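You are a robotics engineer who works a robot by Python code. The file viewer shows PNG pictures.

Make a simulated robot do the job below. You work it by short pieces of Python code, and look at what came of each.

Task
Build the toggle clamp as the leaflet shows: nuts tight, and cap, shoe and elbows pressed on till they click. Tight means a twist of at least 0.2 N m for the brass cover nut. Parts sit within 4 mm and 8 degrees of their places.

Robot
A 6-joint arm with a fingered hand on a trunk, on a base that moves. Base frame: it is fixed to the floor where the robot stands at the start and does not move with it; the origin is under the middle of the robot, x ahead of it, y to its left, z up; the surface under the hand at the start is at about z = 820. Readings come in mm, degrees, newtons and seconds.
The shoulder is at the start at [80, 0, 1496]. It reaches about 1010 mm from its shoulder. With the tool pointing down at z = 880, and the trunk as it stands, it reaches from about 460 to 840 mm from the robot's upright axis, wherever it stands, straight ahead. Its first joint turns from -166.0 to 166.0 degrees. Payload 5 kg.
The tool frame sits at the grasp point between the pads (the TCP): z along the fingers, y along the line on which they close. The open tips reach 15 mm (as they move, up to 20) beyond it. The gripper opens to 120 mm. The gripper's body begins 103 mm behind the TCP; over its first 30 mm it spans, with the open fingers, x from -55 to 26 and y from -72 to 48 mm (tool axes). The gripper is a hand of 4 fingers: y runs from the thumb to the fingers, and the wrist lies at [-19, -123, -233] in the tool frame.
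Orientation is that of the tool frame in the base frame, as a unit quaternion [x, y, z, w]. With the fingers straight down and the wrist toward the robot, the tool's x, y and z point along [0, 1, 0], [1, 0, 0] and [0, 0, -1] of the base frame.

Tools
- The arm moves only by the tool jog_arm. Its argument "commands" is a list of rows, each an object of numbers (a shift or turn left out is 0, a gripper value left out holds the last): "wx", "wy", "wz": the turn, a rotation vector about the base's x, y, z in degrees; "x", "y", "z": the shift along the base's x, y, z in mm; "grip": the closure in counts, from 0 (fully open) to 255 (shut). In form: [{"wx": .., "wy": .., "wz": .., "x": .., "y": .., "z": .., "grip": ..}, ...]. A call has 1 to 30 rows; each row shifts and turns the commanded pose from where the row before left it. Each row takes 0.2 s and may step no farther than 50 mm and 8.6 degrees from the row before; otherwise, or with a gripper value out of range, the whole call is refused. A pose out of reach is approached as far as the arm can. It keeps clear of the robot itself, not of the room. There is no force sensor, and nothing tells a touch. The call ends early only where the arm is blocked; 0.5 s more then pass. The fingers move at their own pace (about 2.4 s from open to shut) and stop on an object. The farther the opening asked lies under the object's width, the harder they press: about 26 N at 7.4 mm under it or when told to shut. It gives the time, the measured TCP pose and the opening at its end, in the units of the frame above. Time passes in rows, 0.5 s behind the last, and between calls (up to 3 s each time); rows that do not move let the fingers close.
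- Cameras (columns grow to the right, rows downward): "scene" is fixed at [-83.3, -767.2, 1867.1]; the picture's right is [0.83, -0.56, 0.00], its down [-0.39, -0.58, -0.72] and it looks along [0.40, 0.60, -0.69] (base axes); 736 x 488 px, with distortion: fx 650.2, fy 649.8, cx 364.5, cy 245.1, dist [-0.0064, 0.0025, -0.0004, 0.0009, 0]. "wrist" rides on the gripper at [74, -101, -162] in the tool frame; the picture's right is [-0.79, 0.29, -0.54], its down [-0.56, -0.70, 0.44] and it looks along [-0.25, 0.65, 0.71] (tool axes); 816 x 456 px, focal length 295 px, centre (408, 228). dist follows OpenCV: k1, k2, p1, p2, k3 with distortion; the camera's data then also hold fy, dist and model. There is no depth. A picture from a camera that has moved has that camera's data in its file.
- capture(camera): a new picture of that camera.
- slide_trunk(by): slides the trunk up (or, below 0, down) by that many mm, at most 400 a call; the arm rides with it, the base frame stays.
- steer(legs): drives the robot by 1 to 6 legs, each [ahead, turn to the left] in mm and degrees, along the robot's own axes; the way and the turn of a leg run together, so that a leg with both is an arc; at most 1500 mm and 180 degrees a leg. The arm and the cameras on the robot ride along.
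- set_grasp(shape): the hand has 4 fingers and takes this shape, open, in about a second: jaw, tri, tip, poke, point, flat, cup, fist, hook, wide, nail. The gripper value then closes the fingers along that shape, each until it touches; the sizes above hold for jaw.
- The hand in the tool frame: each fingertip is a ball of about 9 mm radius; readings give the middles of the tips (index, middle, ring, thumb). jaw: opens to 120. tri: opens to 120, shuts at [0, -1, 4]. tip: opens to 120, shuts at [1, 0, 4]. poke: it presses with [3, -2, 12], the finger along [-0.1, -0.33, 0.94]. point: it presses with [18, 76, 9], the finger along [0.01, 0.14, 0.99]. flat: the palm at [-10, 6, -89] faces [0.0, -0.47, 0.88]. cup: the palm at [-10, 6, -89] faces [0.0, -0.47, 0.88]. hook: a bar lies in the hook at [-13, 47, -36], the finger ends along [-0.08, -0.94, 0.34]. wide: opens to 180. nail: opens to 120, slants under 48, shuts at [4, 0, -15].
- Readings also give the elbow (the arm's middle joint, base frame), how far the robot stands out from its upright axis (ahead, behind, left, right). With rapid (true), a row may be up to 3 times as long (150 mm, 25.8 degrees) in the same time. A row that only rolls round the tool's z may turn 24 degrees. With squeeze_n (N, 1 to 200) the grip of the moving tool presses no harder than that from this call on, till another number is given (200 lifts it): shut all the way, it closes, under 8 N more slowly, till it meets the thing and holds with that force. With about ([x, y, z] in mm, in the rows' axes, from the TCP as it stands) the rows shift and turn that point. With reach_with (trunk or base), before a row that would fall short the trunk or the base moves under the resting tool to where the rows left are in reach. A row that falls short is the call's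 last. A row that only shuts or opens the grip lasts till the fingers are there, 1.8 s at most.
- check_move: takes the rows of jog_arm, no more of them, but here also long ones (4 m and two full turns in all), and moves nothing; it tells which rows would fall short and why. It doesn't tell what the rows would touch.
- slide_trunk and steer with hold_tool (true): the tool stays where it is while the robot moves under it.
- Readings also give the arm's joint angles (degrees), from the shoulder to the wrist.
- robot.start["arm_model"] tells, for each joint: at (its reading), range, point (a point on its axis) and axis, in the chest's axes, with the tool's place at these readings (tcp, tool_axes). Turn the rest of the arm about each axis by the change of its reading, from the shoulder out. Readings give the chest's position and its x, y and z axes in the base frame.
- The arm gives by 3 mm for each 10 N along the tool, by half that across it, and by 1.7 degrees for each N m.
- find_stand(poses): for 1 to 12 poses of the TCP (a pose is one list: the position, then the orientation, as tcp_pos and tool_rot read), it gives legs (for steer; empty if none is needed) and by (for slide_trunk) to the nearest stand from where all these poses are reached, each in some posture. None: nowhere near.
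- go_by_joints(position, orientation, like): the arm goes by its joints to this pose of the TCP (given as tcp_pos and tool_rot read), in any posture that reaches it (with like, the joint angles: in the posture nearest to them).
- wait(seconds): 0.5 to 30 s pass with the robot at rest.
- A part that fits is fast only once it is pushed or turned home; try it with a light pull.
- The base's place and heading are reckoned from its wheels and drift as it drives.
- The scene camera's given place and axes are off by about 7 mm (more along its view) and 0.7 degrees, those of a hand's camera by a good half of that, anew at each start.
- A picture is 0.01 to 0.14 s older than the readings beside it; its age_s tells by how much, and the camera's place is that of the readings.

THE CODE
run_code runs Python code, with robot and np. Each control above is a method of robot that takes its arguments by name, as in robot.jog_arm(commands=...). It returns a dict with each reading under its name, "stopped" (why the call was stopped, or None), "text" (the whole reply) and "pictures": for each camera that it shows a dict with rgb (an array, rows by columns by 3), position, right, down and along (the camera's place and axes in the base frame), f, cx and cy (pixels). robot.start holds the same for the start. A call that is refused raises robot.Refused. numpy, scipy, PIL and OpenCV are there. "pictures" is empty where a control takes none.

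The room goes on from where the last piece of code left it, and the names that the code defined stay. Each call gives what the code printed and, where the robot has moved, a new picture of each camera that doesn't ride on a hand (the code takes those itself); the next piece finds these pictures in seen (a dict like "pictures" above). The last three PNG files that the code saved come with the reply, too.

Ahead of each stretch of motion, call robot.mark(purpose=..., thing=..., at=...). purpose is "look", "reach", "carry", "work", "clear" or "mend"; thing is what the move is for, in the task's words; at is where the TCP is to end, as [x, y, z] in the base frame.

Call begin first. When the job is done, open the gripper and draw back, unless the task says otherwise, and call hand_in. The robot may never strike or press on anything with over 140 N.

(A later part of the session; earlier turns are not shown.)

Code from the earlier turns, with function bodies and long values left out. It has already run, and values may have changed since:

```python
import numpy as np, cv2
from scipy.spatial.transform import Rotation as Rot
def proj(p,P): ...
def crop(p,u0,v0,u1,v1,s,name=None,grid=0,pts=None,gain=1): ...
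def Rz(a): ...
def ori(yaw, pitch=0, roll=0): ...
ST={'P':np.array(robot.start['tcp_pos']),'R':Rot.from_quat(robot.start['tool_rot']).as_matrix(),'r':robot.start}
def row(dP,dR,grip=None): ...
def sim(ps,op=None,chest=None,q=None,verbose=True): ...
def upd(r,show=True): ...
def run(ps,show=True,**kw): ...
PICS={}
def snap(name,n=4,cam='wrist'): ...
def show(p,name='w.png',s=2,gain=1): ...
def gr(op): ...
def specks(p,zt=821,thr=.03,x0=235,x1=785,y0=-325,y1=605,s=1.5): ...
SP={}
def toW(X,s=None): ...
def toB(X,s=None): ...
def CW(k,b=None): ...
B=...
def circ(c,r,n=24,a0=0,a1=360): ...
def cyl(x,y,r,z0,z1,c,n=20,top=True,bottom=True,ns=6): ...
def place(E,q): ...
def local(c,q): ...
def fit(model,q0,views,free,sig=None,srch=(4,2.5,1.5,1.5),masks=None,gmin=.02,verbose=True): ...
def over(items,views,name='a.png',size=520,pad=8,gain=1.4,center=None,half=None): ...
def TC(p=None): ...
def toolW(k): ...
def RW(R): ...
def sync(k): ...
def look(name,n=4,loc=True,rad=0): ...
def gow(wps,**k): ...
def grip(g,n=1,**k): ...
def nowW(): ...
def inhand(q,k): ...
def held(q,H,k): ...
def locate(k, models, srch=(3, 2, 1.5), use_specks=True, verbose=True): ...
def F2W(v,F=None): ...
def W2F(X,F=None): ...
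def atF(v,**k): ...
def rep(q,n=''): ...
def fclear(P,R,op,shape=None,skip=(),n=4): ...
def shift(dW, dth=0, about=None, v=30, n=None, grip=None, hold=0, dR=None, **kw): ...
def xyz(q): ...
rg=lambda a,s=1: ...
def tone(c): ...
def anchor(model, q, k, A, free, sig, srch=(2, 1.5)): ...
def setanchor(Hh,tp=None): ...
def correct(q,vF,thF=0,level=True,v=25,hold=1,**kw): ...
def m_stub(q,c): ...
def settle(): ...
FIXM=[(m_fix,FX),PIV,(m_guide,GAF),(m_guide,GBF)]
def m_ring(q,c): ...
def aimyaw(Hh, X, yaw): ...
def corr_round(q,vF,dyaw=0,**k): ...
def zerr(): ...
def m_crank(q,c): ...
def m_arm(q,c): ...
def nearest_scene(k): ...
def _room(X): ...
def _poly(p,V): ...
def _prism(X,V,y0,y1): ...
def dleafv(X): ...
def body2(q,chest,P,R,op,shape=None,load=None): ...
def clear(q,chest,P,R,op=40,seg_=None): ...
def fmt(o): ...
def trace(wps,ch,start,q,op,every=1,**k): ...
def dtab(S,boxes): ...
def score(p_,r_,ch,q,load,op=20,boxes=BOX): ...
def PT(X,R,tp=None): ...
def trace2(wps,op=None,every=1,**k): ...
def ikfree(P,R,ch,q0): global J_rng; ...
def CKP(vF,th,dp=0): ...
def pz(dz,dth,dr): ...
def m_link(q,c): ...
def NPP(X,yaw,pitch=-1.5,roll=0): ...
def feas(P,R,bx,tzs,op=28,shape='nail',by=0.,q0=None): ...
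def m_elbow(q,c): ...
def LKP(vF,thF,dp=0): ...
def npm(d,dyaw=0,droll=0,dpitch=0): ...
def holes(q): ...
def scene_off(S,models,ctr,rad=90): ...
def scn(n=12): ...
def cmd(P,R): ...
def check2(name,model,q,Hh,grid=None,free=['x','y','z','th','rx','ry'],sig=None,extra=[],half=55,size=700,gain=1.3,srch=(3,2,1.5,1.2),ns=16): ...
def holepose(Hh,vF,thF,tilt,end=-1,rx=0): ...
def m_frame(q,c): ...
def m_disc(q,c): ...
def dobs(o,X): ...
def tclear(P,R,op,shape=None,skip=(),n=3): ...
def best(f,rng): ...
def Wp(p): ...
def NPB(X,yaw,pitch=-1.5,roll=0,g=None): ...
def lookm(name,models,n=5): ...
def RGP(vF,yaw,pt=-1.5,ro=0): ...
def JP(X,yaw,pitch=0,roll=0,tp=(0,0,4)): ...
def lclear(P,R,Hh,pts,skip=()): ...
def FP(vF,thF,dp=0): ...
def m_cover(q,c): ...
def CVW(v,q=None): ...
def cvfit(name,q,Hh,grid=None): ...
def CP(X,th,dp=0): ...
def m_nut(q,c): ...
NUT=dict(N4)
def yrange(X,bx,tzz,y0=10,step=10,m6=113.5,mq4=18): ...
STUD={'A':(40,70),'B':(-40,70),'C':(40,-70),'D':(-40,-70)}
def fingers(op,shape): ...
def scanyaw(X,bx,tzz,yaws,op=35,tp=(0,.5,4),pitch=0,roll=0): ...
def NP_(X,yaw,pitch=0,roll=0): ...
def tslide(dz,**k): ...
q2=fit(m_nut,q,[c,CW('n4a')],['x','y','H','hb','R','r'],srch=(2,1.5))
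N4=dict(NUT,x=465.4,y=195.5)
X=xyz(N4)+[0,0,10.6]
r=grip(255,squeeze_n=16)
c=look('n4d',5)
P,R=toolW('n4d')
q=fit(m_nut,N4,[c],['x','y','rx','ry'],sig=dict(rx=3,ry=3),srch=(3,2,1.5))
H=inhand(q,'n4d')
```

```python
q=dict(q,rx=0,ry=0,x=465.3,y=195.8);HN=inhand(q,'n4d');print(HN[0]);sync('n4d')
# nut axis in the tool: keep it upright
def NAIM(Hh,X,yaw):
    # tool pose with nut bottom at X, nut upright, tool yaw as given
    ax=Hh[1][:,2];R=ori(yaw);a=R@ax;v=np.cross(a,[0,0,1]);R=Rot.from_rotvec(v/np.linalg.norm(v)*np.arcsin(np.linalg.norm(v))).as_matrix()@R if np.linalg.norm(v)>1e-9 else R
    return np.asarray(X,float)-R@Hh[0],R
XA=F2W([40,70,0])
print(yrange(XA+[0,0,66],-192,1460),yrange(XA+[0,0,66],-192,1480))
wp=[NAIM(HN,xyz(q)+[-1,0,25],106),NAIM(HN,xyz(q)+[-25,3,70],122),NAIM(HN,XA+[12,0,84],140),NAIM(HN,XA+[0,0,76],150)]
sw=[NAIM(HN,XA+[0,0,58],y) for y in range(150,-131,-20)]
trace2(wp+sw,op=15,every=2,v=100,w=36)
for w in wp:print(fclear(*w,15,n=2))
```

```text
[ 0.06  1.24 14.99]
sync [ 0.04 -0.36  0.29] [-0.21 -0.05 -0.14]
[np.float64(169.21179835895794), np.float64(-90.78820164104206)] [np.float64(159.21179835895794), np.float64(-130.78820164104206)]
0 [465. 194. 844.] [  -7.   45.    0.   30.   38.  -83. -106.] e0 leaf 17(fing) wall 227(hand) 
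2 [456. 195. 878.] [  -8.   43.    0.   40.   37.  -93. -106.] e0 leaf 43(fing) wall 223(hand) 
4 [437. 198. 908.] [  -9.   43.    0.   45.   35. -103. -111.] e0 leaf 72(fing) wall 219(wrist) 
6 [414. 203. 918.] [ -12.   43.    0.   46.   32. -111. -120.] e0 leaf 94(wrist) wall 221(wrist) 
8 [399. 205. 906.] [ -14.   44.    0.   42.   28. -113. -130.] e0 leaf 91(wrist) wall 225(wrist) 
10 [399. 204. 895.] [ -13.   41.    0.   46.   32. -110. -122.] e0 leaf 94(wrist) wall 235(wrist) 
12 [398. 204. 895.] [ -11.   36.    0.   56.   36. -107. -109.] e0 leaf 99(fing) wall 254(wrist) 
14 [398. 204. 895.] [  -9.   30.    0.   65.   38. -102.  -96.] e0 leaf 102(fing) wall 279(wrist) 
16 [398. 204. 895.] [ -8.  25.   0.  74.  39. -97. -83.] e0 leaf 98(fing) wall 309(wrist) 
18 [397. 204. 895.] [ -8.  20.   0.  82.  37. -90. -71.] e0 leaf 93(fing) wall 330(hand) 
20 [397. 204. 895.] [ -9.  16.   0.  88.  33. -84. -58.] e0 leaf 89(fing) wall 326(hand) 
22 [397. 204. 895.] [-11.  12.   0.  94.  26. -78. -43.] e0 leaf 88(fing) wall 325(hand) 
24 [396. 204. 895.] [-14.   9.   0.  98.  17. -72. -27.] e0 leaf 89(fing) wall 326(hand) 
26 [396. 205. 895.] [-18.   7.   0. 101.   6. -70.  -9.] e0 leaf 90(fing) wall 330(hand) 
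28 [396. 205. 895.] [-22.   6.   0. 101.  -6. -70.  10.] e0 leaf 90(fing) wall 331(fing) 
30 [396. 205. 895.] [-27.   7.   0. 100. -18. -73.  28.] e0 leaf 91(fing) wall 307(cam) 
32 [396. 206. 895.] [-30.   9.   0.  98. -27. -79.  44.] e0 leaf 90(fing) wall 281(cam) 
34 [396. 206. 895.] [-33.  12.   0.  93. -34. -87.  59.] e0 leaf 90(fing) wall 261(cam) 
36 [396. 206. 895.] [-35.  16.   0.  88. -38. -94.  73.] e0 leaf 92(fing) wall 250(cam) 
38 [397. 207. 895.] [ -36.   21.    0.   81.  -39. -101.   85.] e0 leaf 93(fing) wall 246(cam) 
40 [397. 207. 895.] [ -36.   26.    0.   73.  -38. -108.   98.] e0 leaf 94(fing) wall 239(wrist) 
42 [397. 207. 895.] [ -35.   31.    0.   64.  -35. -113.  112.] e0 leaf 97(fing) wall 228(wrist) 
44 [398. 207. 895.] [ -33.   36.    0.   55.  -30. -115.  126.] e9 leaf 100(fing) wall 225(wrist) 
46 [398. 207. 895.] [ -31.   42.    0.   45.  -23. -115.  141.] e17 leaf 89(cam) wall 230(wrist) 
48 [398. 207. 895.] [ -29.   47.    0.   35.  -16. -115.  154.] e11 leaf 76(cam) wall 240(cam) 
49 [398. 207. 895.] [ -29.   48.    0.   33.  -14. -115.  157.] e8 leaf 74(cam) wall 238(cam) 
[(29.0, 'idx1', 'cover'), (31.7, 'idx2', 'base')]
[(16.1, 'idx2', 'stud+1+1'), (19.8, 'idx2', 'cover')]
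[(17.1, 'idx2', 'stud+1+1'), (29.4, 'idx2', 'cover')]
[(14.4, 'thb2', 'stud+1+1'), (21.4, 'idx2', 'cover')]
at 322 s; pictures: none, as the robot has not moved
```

```python
robot.mark(purpose='carry',thing='brass cover nut (first)',at=toB(NAIM(HN,XA+[0,0,60],148)[0]).round(0).tolist())
tslide(25)
wp=[NAIM(HN,xyz(q)+[-22,3,72],120),NAIM(HN,XA+[12,0,83],138),NAIM(HN,XA+[0,0,75],148)]
gow(wp,op=15,v=100,w=36);settle()
print(ST['r']['fingertips'])
ST['A']=None
qn=check2('n4e',m_nut,q,HN,free=['x','y','z','rx','ry'],sig=dict(x=1.5,y=1.5,z=.6,rx=2,ry=2),half=45,size=650)
show(PICS['n4e'],'b.png',1.5,1.2)
```

```text
t 322.8 tcp [463.1 195.6 861.6] err [-1.38 -0.9  -1.7 ] [-0.02  0.05  0.03] open 14.6 q [-6.9, 46.1, 0.0, 26.0, 38.4, -80.9, -107.3] chest [-191.5, 1.0, 1486.5]  
sim rows 9 ikerr 0.0 {'leaf': (32, 'fing', 0), 'wall': (221, 'hand', 3), 'table': (120, 'hand', 0), 'q2': (69, 'col', 5)} q [ -13.77   44.96    0.     37.37   27.96 -108.89 -131.37]
t 324.9 tcp [397.7 206.8 910.3] err [ 0.23  0.05 -1.77] [-0.    0.06  0.1 ] open 14.3 q [-13.8, 45.3, 0.0, 36.4, 27.8, -108.5, -131.8] chest [-191.8, 1.1, 1486.5]  
t 325.4 tcp [397.8 206.7 910.5] err [ 0.33 -0.05 -1.57] [-0.06  0.16 -0.  ] open 14.3 q [-13.8, 45.4, 0.0, 36.3, 27.8, -108.5, -131.6] chest [-191.9, 1.0, 1486.5]  
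[[11.6, 16.5, 4.6], [-11.7, 15.6, 3.8], [-32.6, -5.8, -78.7], [-0.5, -16.9, 3.8]]
locate n4e [-0.39  1.47 -0.2   0.1   0.2   0.  ] n 451 41 rms 0.64
held F [40.32 70.39 73.71] th 43.9 rx 0.2 ry 0.1
x=397.54(0.24) y=206.15(0.29) z=896.16(0.29) rx=-1.41(0.94) ry=-1.68(0.93) n [26, 48] rms 0.81
seen F [40.13 70.76 74.06] th 43.9 rx -1.4 ry -1.7
at 325 s; pictures: scene, a.png, b.png
```

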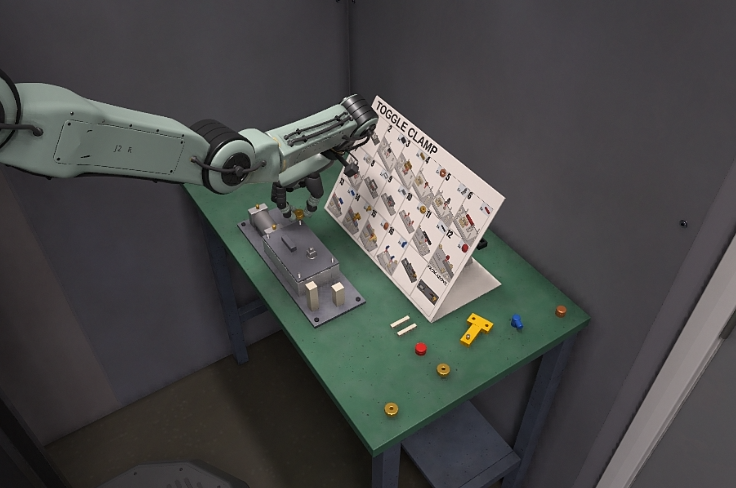

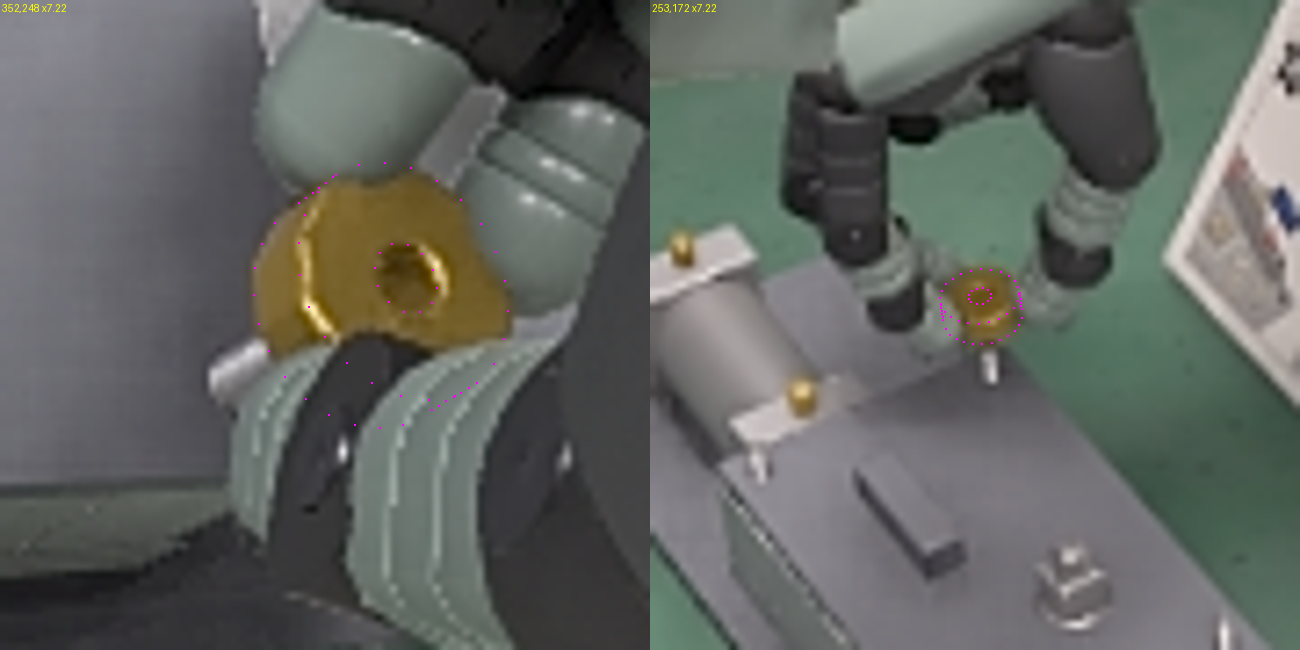

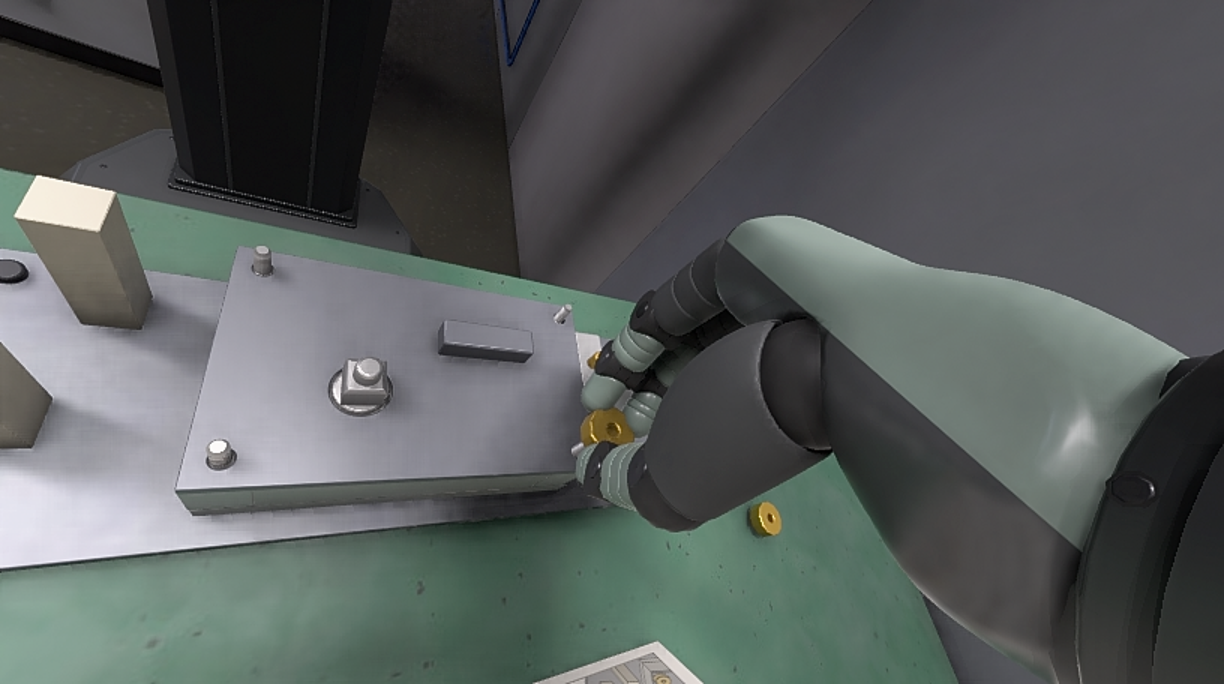

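```python
PICS['tmp0']['seg']=9
for k in('n4a','n4b','n4c'):
    SP.setdefault(k,specks(CW(k),B['tz'],thr=.02));locate(k,FIXM)
SP['tmp0']=specks(CW('tmp0'),B['tz'],thr=.02);locate('tmp0',FIXM);SP.pop('tmp0')
def m_stud(q,c): return np.r_[cyl(0,0,q['r'],1,q['h']-1.2,c,n=16,top=False,bottom=False,ns=10),circ((0,0,q['h']),q['r']-q['cr'],14)]
ims=[]
SQ={}
for k,v in STUD.items():
    vs=[CW(n) for n in(['n4a','n4b','n4c','tmp0'] if k=='A' else ['n4a','n4b','n4c','n4e'] if k=='B' else ['n4a','n4b','n4e','tmp0'] if k=='C' else ['n4a','n4e','tmp0'])]
    q0=atF([v[0],v[1],56.4],r=3.0,h=12.6,cr=.7)
    SQ[k]=fit(m_stud,q0,vs,['x','y','h','r'],srch=(2,1.5,1.2),sig=dict(r=.3));rep(SQ[k],k)
    if k=='A':over([(m_stud,SQ[k])],vs,half=16,size=400,name='a.png')
    if k=='C':over([(m_stud,SQ[k])],vs,half=20,size=400,name='b.png')
```

```text
locate n4a [ 1.13 -1.57 -0.28 -0.21 -0.15 -0.02] n 448 61 rms 0.60
locate n4b [ 1.29 -1.12 -0.08 -0.08 -0.17  0.05] n 401 40 rms 0.59
locate n4c [ 0.5  -0.52  0.82 -0.07 -0.07 -0.01] n 379 30 rms 0.54
locate tmp0 [-0.52  0.03  1.51 -0.09 -0.02 -0.04] n 484 34 rms 0.70
x=397.41(0.06) y=205.19(0.21) h=13.06(0.23) r=2.86(0.03) n [34, 34, 33, 34] rms 0.84
A F [40.01 69.81 56.4 ] th 0.0 rx 0.0 ry 0.0
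x=317.39(0.15) y=206.54(0.19) h=12.88(0.20) r=2.76(0.03) n [34, 34, 33, 34] rms 0.91
B F [-40.02  70.2   56.4 ] th 0.0 rx 0.0 ry 0.0
x=395.83(0.09) y=65.34(0.04) h=13.46(0.41) r=2.91(0.02) n [32, 30, 33, 33] rms 0.96
C F [ 40.09 -70.05  56.4 ] th 0.0 rx 0.0 ry 0.0
x=314.60(0.23) y=66.24(0.04) h=11.11(0.37) r=2.83(0.03) n [30, 31, 34] rms 0.81
D F [-41.14 -70.12  56.4 ] th 0.0 rx 0.0 ry 0.0
at 325 s; pictures: a.png, b.png
```

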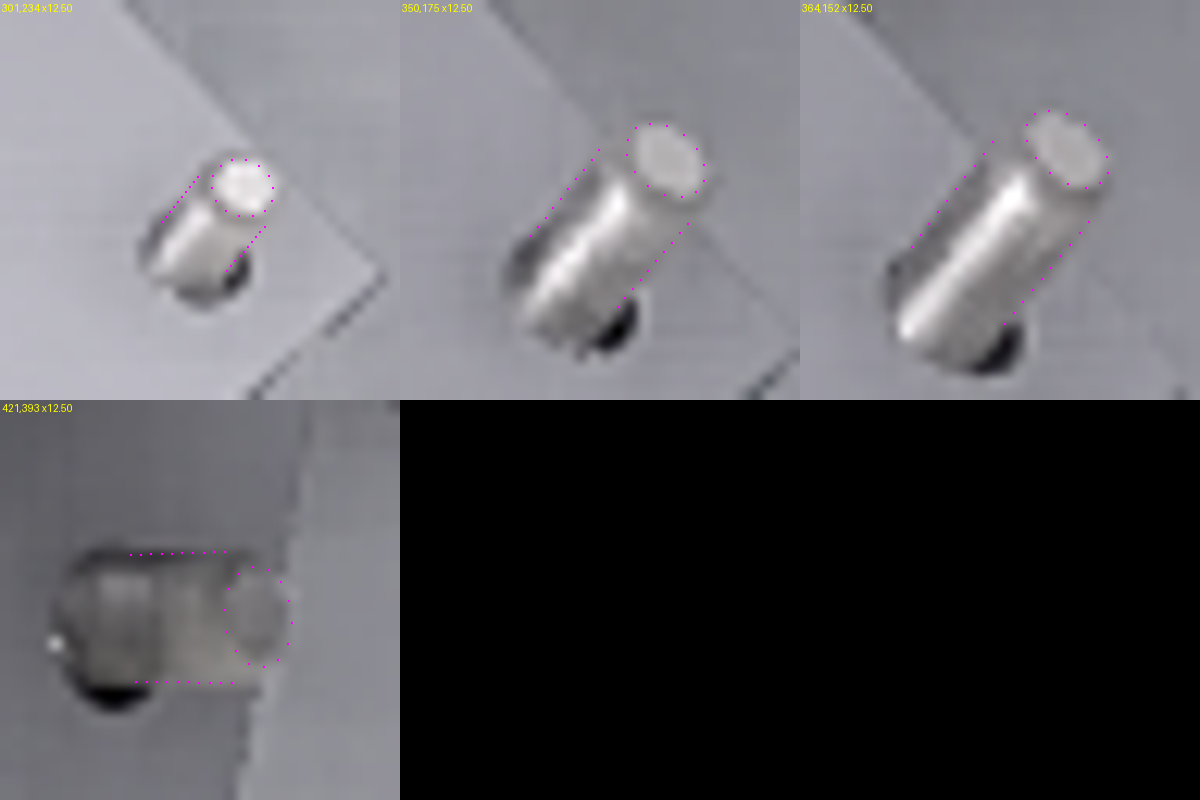

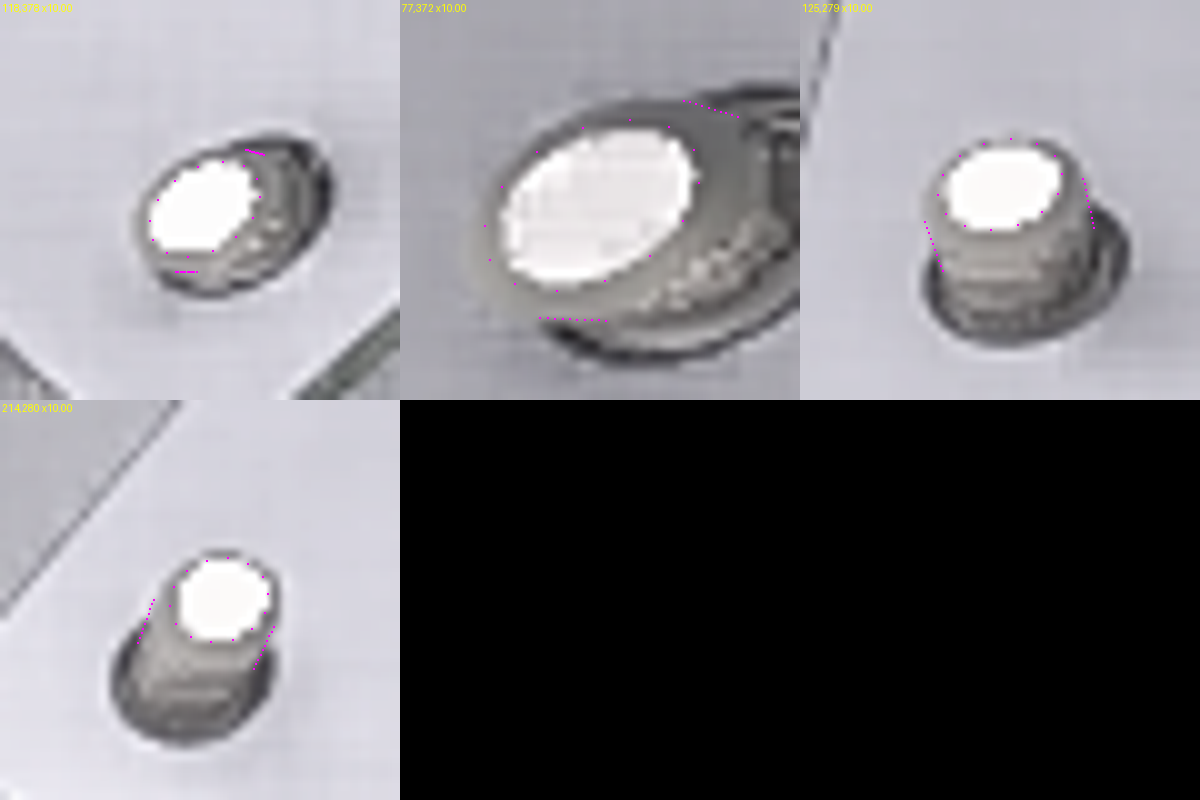

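```python
def nutnow(name,Hh,n=3,pic=True,fitn=True):
    p=snap(name,n);p['seg']=ST['seg'];SP[name]=specks(CW(name),B['tz'],thr=.02)
    q0=held(NUT,Hh,name);c=CW(name)
    uv=proj(c,place(m_nut(q0,local(c,q0)),q0)[:,:3]);m=np.zeros((456,816),np.uint8);cv2.fillConvexPoly(m,cv2.convexHull(uv.astype(np.int32)),255)
    t=np.array(ST['r']['fingertips']);tc=TC()
    for X,r_ in fingers(ST['r']['opening'],'tri')[30:45]:
        u=proj(tc,X);cv2.circle(m,(int(u[0]),int(u[1])),int(r_*295/((X-tc['position'])@tc['along'])),255,-1)
    p['extra']=cv2.dilate(m,np.ones((5,5)))
    c=locate(name,FIXM,verbose=False);SP.pop(name);q0=held(NUT,Hh,name);rep(q0,name+' held')
    if pic:over([(m_nut,q0)],[c],half=40,size=560)
    return q0
def lower(dz,step=1.5,lim=1.3,dxy=(0,0)):
    z0=zerr();n=int(np.ceil(abs(dz)/step))
    for i in range(n):
        shift([dxy[0]/n,dxy[1]/n,-dz/n],n=1,show=False);e=zerr()-z0;t=ST['r']['fingertips']
        print('z %.1f e %.1f'%(W2F(toW(ST['Pm']))[2],e),(ST['Pm']-ST['P'])[:2].round(1),t[0],t[1],t[3])
        if e>lim:return False
    return True
qn=held(NUT,HN,'n4e')
shift(F2W([40,69.9,70.6])-xyz(qn),v=15);settle()
qn=nutnow('n4f',HN)
```

```text
t 326.2 tcp [397.1 206.  907.7] err [-0.04 -0.27 -1.26] [-0.06  0.16 -0.  ] open 14.3 q [-13.7, 45.6, 0.0, 35.3, 27.7, -107.7, -132.1] chest [-191.9, 1.0, 1486.5]  
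t 326.7 tcp [397.  205.9 907.8] err [-0.14 -0.37 -1.16] [-0.06  0.16 -0.  ] open 14.3 q [-13.7, 45.5, 0.0, 35.3, 27.7, -107.8, -132.1] chest [-191.9, 1.0, 1486.5]  
n4f held F [40.23 69.71 70.02] th 43.8 rx 0.2 ry 0.1
at 327 s; pictures: scene, a.png
```

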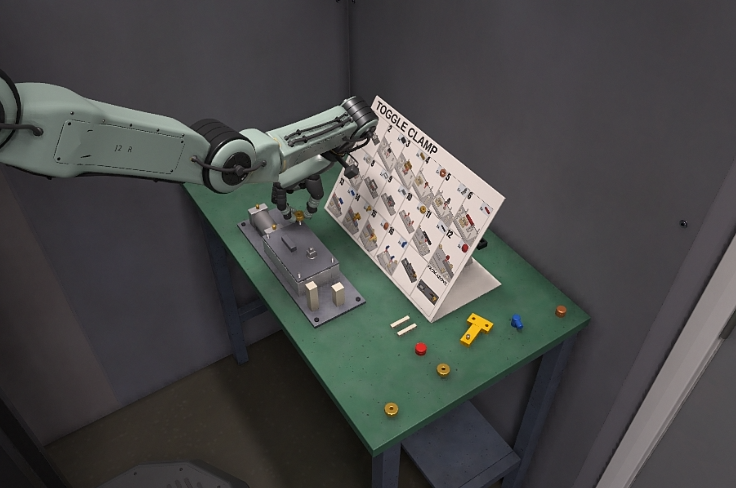

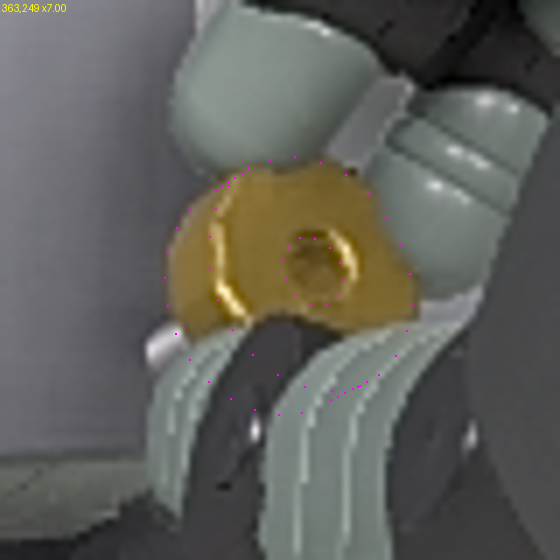

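```python
ok=lower(13,step=2.2,lim=1.2);print(ok)
qn=nutnow('n4g',HN)
```

```text
z 83.1 e -0.4 [-0.2 -0.3] [11.6, 16.5, 4.6] [-11.7, 15.6, 3.8] [-0.5, -16.9, 3.8]
z 81.1 e -0.3 [-1.  -0.9] [11.6, 16.5, 4.6] [-11.7, 15.6, 3.8] [-0.5, -16.9, 3.8]
z 78.4 e -0.8 [-1.3 -1.1] [11.4, 15.2, 3.8] [-11.6, 15.7, 4.7] [-0.9, -17.3, 2.9]
z 76.6 e -0.4 [ 0.6 -1.2] [11.4, 15.2, 3.8] [-11.6, 15.7, 4.7] [-0.9, -17.3, 2.9]
z 75.6 e 0.7 [-1.3 -1.6] [11.4, 15.2, 3.8] [-11.6, 15.7, 4.7] [-0.9, -17.3, 2.9]
z 75.1 e 2.4 [-1.3 -1.6] [11.4, 15.2, 3.8] [-11.9, 15.4, 4.7] [-0.9, -17.3, 2.9]
False
n4g held F [40.   69.1  59.93] th 44.0 rx 0.3 ry 0.1
at 330 s; pictures: scene, a.png
```

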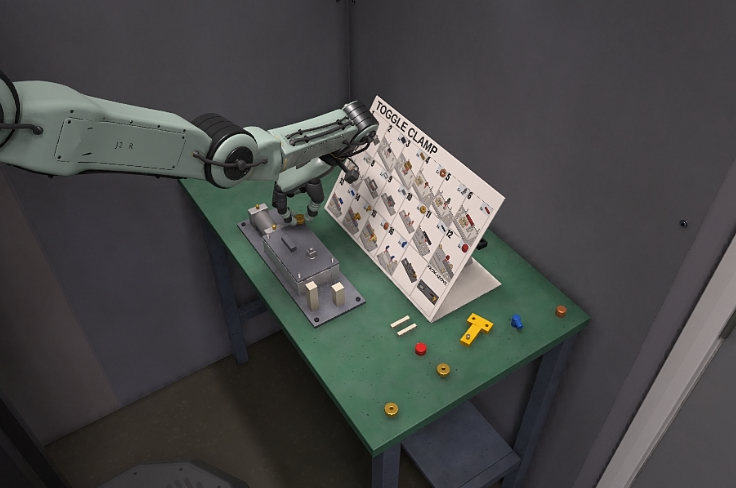

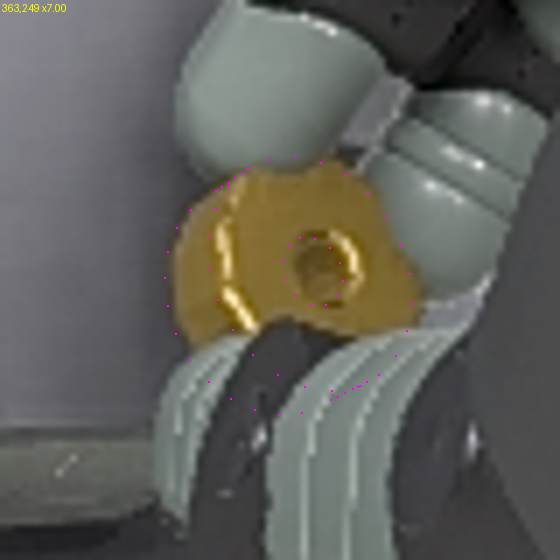

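```python
def yawnow():
    R=RW(ST['R']);return np.degrees(np.arctan2(R[1,1],R[0,1]))
def lag(): return np.degrees(Rot.from_matrix(ST['Rm']@ST['R'].T).as_rotvec())
def turn(deg,dz=0,dxy=(0,0),tp=(0.1,1.4,4.2),step=8.3,g=None,**kw):
    P,R=ST['P'],ST['R'];A=P+R@np.array(tp);n=int(np.ceil(abs(deg)/step));ps=[]
    for t in np.arange(1,n+1)/n:
        r=Rz(deg*t);ps.append((A+r@(P-A)+np.array([dxy[0],dxy[1],0])*min(1,t*n/3)+[0,0,dz*t],r@R,g))
    b,e,qq=sim(ps,15,verbose=False)
    if e>2 or b['leaf'][0]<10:raise RuntimeError('unsafe %s %s'%(b,e))
    run(ps,show=False,**kw);t=ST['r']['fingertips']
    print('yaw %.0f z %.1f'%(yawnow(),W2F(toW(ST['Pm']))[2]),'err',(ST['Pm']-ST['P']).round(1),'lag',lag().round(2),t[0],t[1],t[3],'op',ST['r']['opening'],ST['r']['joint angles'][5:])
robot.mark(purpose='work',thing='brass cover nut (first)',at=ST['P'].round(0).tolist())
turn(-66,dz=0,dxy=(0,.4))
qn=nutnow('n4h',HN)
```

```text
yaw 82 z 73.9 err [-0.7 -0.7  0. ] lag [ 0.21 -0.05  0.26] [11.4, 15.2, 3.8] [-11.9, 15.4, 4.7] [-0.9, -17.3, 2.9] op 14.8 [-86.7, -72.3]
n4h held F [39.2  69.86 60.31] th -21.4 rx 0.1 ry -0.2
at 332 s; pictures: scene, a.png
```

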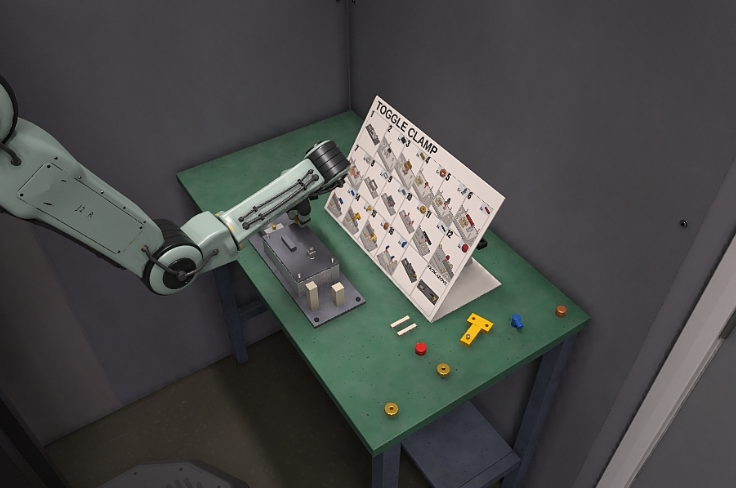

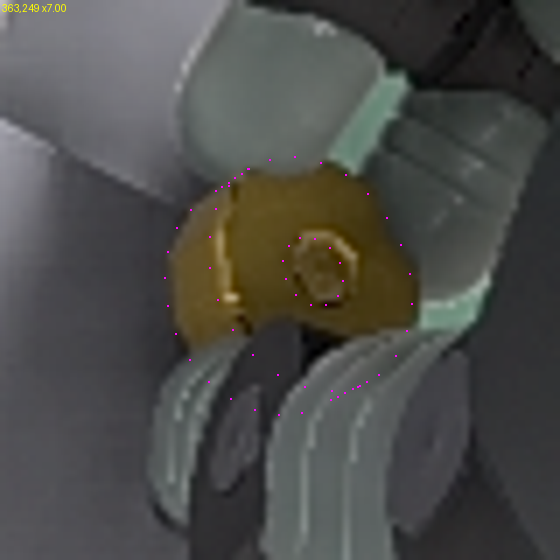

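```python
turn(-100,dz=-1.2,dxy=(.5,0))
qn=nutnow('n4i',HN)
```

```text
yaw -18 z 74.1 err [-0.5 -0.9  1.4] lag [-0.22 -0.49  0.44] [12.2, 15.4, 5.2] [-11.7, 15.7, 4.0] [-0.3, -17.3, 2.4] op 13.9 [-76.4, 49.0]
n4i held F [39.99 70.22 58.77] th -121.6 rx 0.6 ry 0.1
at 335 s; pictures: scene, a.png
```

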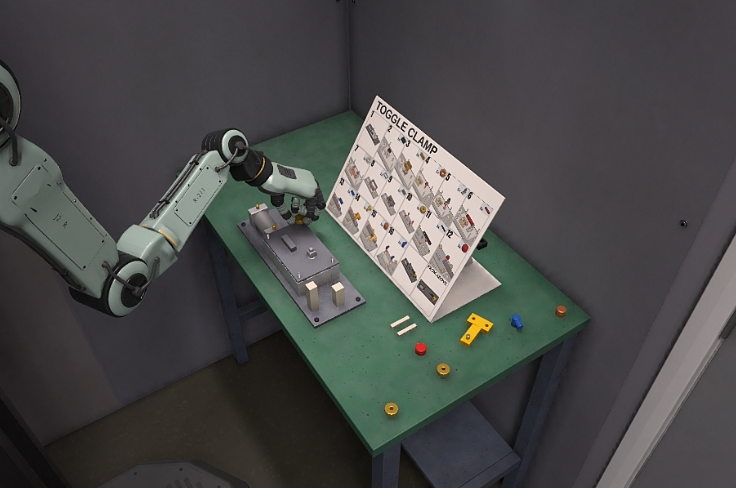

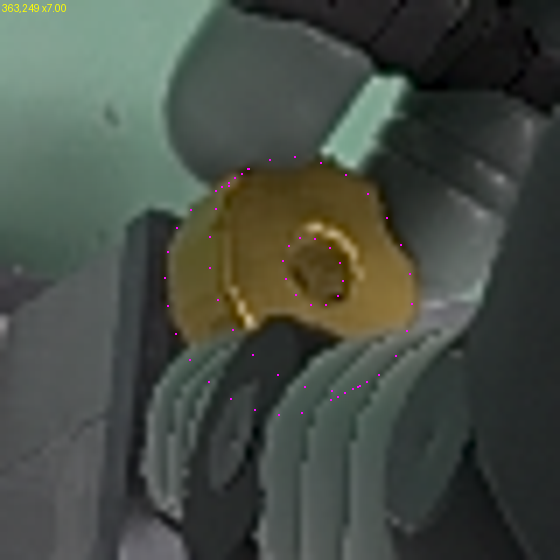

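```python
turn(-100,dz=-0.6)
qn=nutnow('n4j',HN)
S=scn(12);u=proj(S,F2W([40,70,62]));crop(S,u[0]-35,u[1]-35,u[0]+35,u[1]+35,9,'b.png',gain=1.3)
```

```text
yaw -118 z 73.6 err [-0.8 -1.2  1.5] lag [-0.39 -0.09  0.4 ] [11.9, 15.2, 4.2] [-11.7, 15.7, 4.0] [0.9, -16.5, 2.9] op 15.0 [-111.9, 146.7]
n4j held F [39.82 71.09 58.28] th 138.3 rx 0.2 ry 0.4
at 338 s; pictures: scene, a.png, b.png
```

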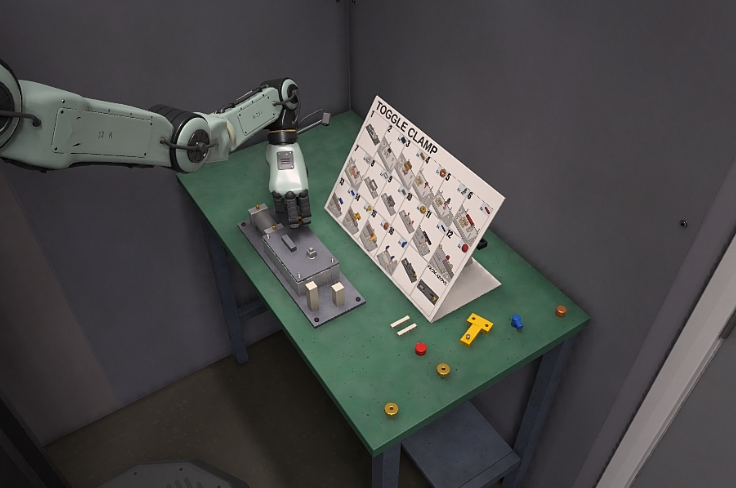

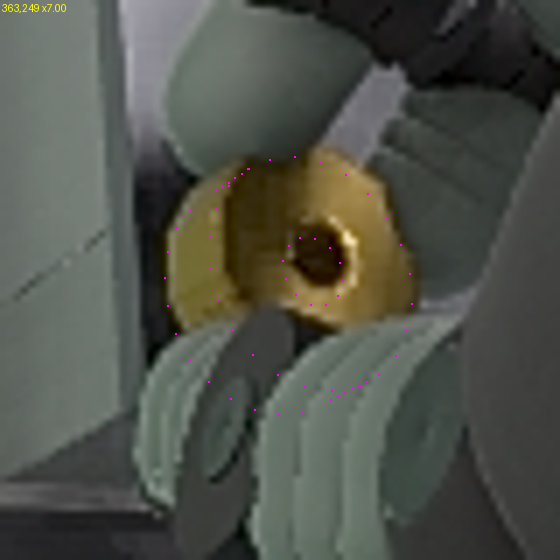

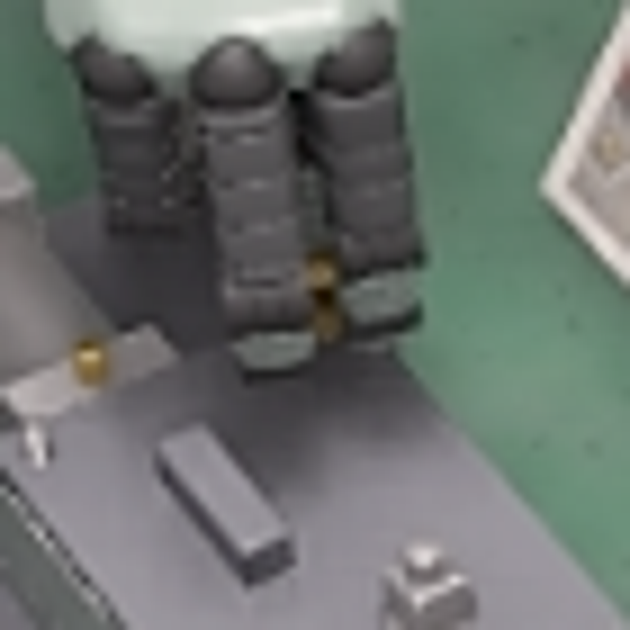

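```python
r=robot.jog_arm(commands=[dict(grip=gr(26),z=0.8)]);ST['P']=ST['P']+[0,0,.8];upd(r);print(r['fingertips'])
qn=nutnow('n4k',HN,n=6)
c=CW('n4k');q1=fit(m_nut,dict(NUT,**atF([40,69.9,58.3])),[c],['z'],srch=(3,2,1.5));rep(q1)
over([(m_nut,q1)],[c],half=40,size=700);show(PICS['n4k'],'b.png',1.5,1.2)
```

```text
t 339.2 tcp [395.5 207.8 893.8] err [-1.43 -0.94 -1.16] [-0.36  0.02  0.4 ] open 26.0 q [-31.0, 45.3, 0.0, 33.4, -20.5, -111.5, 146.8] chest [-192.8, 0.1, 1485.7]  
[[11.5, 22.4, 4.6], [-11.6, 22.2, 4.0], [-33.1, -7.3, -69.0], [0.3, -23.0, 2.7]]
n4k held F [39.36 70.83 56.01] th 138.2 rx 0.1 ry 0.3
z=881.93(0.11) n [40] rms 1.08
 F [40.   69.9  59.83] th 0.0 rx 0.0 ry 0.0
at 339 s; pictures: scene, a.png, b.png
```

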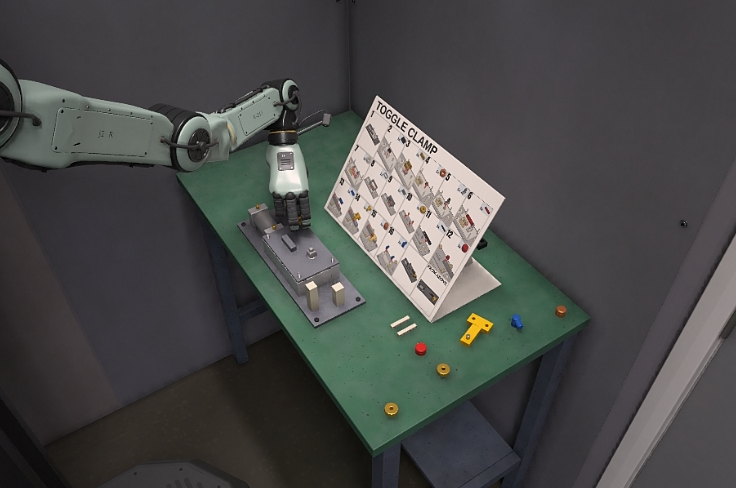

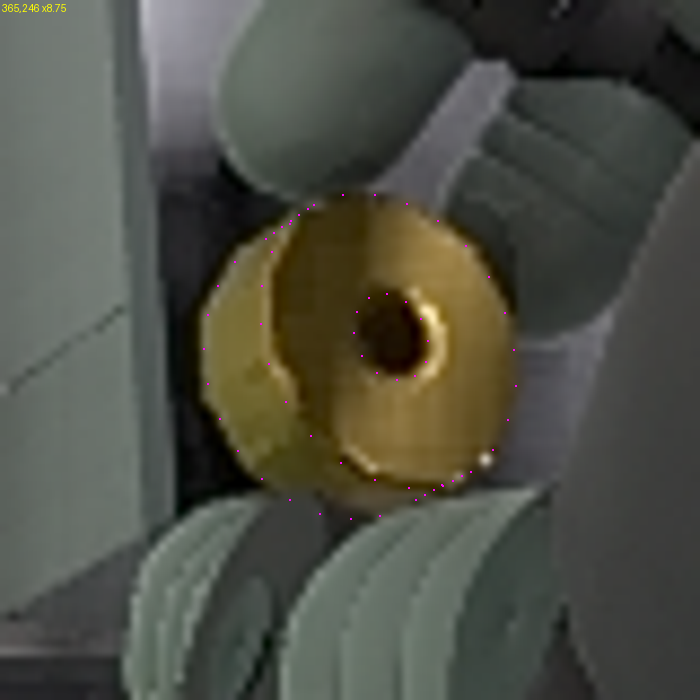

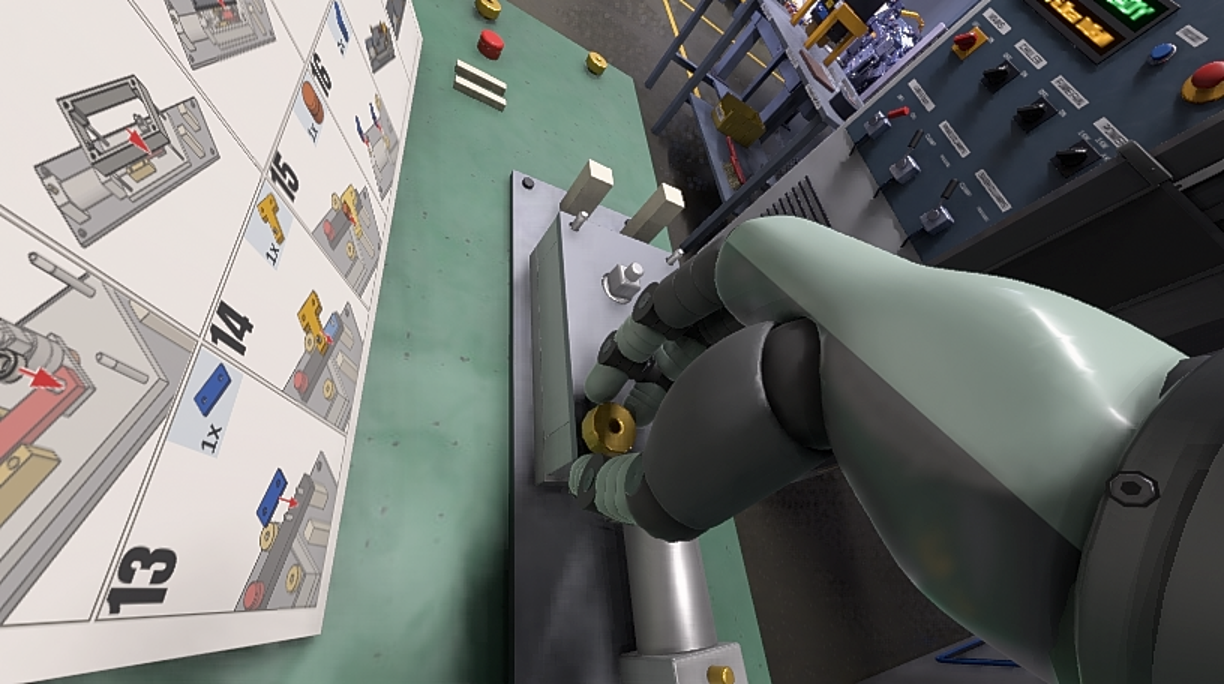

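```python
turn(266,dz=2.5,dxy=(.3,-.5),step=8.5);settle()
qn=nutnow('n4l',HN,n=6)
c=CW('n4l');S=scn(16)
qa=dict(NUT,**atF([40,69.9,58.8]))
q1=fit(m_nut,qa,[c],['z'],srch=(3,2,1.5));rep(q1)
q1=fit(m_nut,qa,[c,CW('n4k')],['x','y','z'],srch=(3,2,1.5));rep(q1)
q2=fit(m_nut,qa,[S],['z'],srch=(2,1.5));rep(q2)
over([(m_nut,q1)],[c,CW('n4k'),S],half=30,size=520)
```

```text
yaw 148 z 75.0 err [-1.1 -0.6 -0.4] lag [ 0.35  0.13 -0.01] [11.5, 22.4, 4.6] [-11.6, 22.2, 4.0] [0.3, -23.0, 2.7] op 26.0 [-105.1, -133.7]
t 347.0 tcp [396.9 205.7 896.9] err [-1.04 -0.47 -0.56] [ 0.3   0.23 -0.16] open 26.0 q [-13.5, 46.6, 0.0, 31.3, 27.6, -105.1, -133.6] chest [-192.8, 0.4, 1486.0]  
n4l held F [41.1  69.98 59.75] th 43.6 rx 0.5 ry -0.2
z=881.57(0.10) n [43] rms 1.01
 F [40.   69.9  59.47] th 0.0 rx 0.0 ry 0.0
x=397.21(0.06) y=204.86(0.06) z=881.95(0.10) n [43, 40] rms 0.85
 F [39.82 69.47 59.84] th 0.0 rx 0.0 ry 0.0
z=881.45(0.25) n [58] rms 0.80
 F [40.   69.9  59.35] th 0.0 rx 0.0 ry 0.0
at 347 s; pictures: scene, a.png
```

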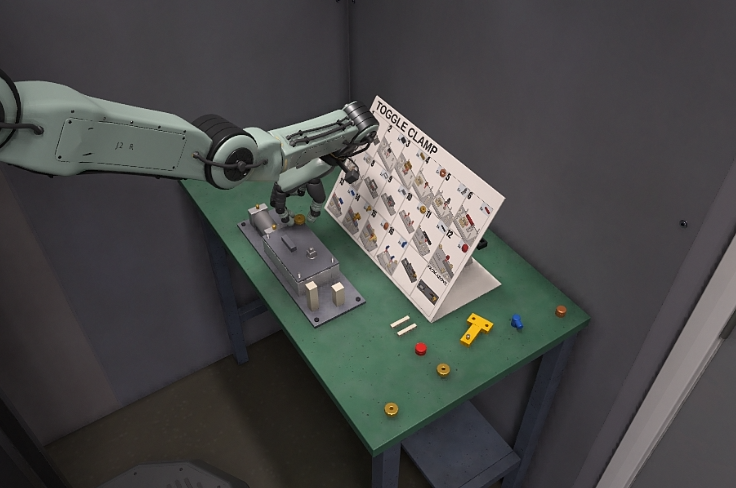

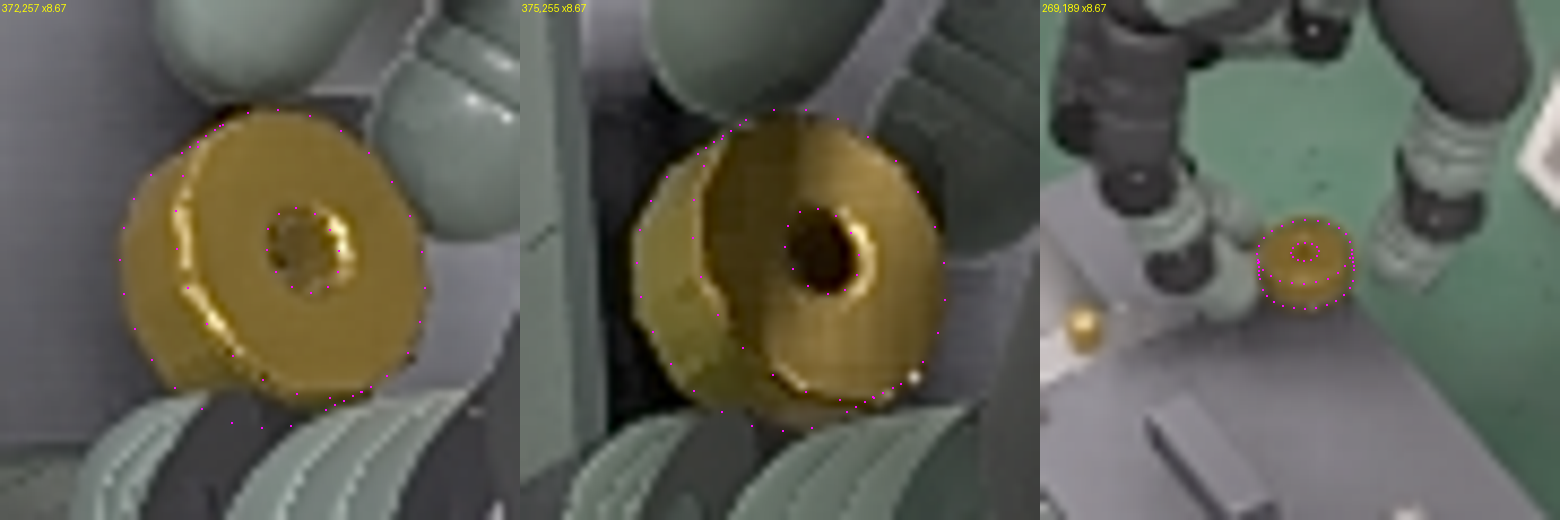

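```python
def closeon(dW,sq=16):
    d=Rz(-B['seg'][ST['seg']][3])@np.asarray(dW,float)
    r=robot.jog_arm(commands=[row(d,np.eye(3),255)],squeeze_n=sq);ST['P']=ST['P']+d
    r=robot.jog_arm(commands=[dict(grip=255)],squeeze_n=sq);upd(r,False)
    print('closed op',r['opening'],r['fingertips'],'err',(ST['Pm']-ST['P']).round(1),'lag',lag().round(2))
closeon([-1.0,0,-.5])
for k in range(3):
    turn(-88.7,dz=-0.4)
qn=nutnow('n4m',HN)
```

```text
closed op 13.8 [[12.0, 15.3, 5.2], [-12.2, 16.2, 3.3], [-32.9, -8.2, -71.0], [-0.4, -18.2, 4.0]] err [ 0.1 -0.5 -1.9] lag [ 0.25  0.08 -0.16]
yaw 59 z 73.6 err [-1.   0.2 -0.9] lag [ 0.21 -0.19  0.15] [12.0, 15.3, 5.2] [-12.2, 16.2, 3.3] [0.4, -16.7, 2.6] op 14.4 [-75.9, -50.0]
yaw -29 z 73.2 err [-0.7 -0.1 -0.9] lag [-0.01 -0.3   0.27] [12.0, 15.3, 5.2] [-11.2, 15.8, 5.4] [0.4, -16.7, 2.6] op 14.0 [-82.7, 61.0]
yaw -118 z 74.7 err [ 0.3 -1.5  1. ] lag [-0.2   0.21  0.28] [12.0, 15.3, 5.2] [-10.6, 14.7, 5.0] [0.4, -16.7, 2.6] op 13.7 [-112.5, 146.4]
n4m held F [39.86 70.44 59.06] th 138.2 rx 0.2 ry 0.1
at 356 s; pictures: scene, a.png
```

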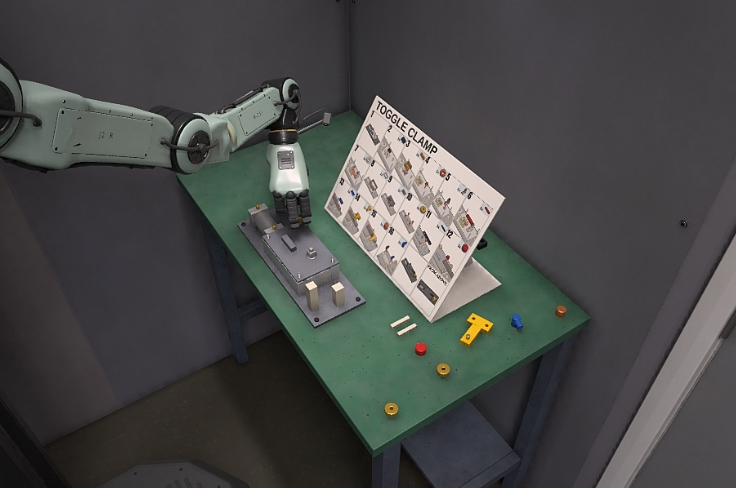

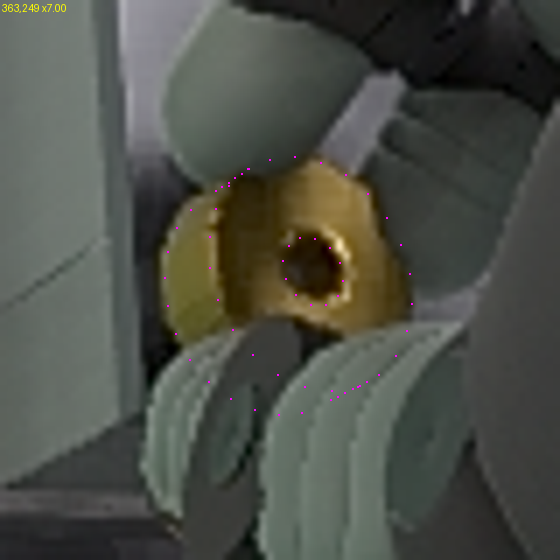

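```python
r=robot.jog_arm(commands=[dict(grip=gr(26),z=0.8)]);ST['P']=ST['P']+[0,0,.8];upd(r);print(r['fingertips'])
qn=nutnow('n4n',HN,n=6)
c=CW('n4n');q1=fit(m_nut,dict(NUT,**atF([39.82,69.47,58.8])),[c],['z'],srch=(3,2,1.5));rep(q1)
q0=fit(m_nut,dict(NUT,**atF([39.82,69.47,59.3])),[CW('n4k')],['z'],srch=(3,2,1.5));rep(q0)
over([(m_nut,q1)],[c,CW('n4k')],half=30,size=700)
```

```text
t 357.8 tcp [395.3 208.2 898.1] err [-0.94 -0.04  1.54] [-0.17  0.32  0.27] open 26.2 q [-30.9, 45.0, 0.0, 34.7, -20.5, -112.6, 146.3] chest [-192.9, 0.8, 1484.5]  
[[10.5, 22.9, 5.7], [-10.7, 22.4, 4.8], [-33.0, -7.8, -65.8], [-0.7, -24.0, 3.9]]
n4n held F [39.3  70.33 60.13] th 138.1 rx 0.2 ry 0.1
z=881.07(0.12) n [44] rms 1.07
 F [39.82 69.47 58.96] th 0.0 rx 0.0 ry 0.0
z=881.73(0.11) n [40] rms 0.98
 F [39.82 69.47 59.62] th 0.0 rx 0.0 ry 0.0
at 358 s; pictures: scene, a.png
```

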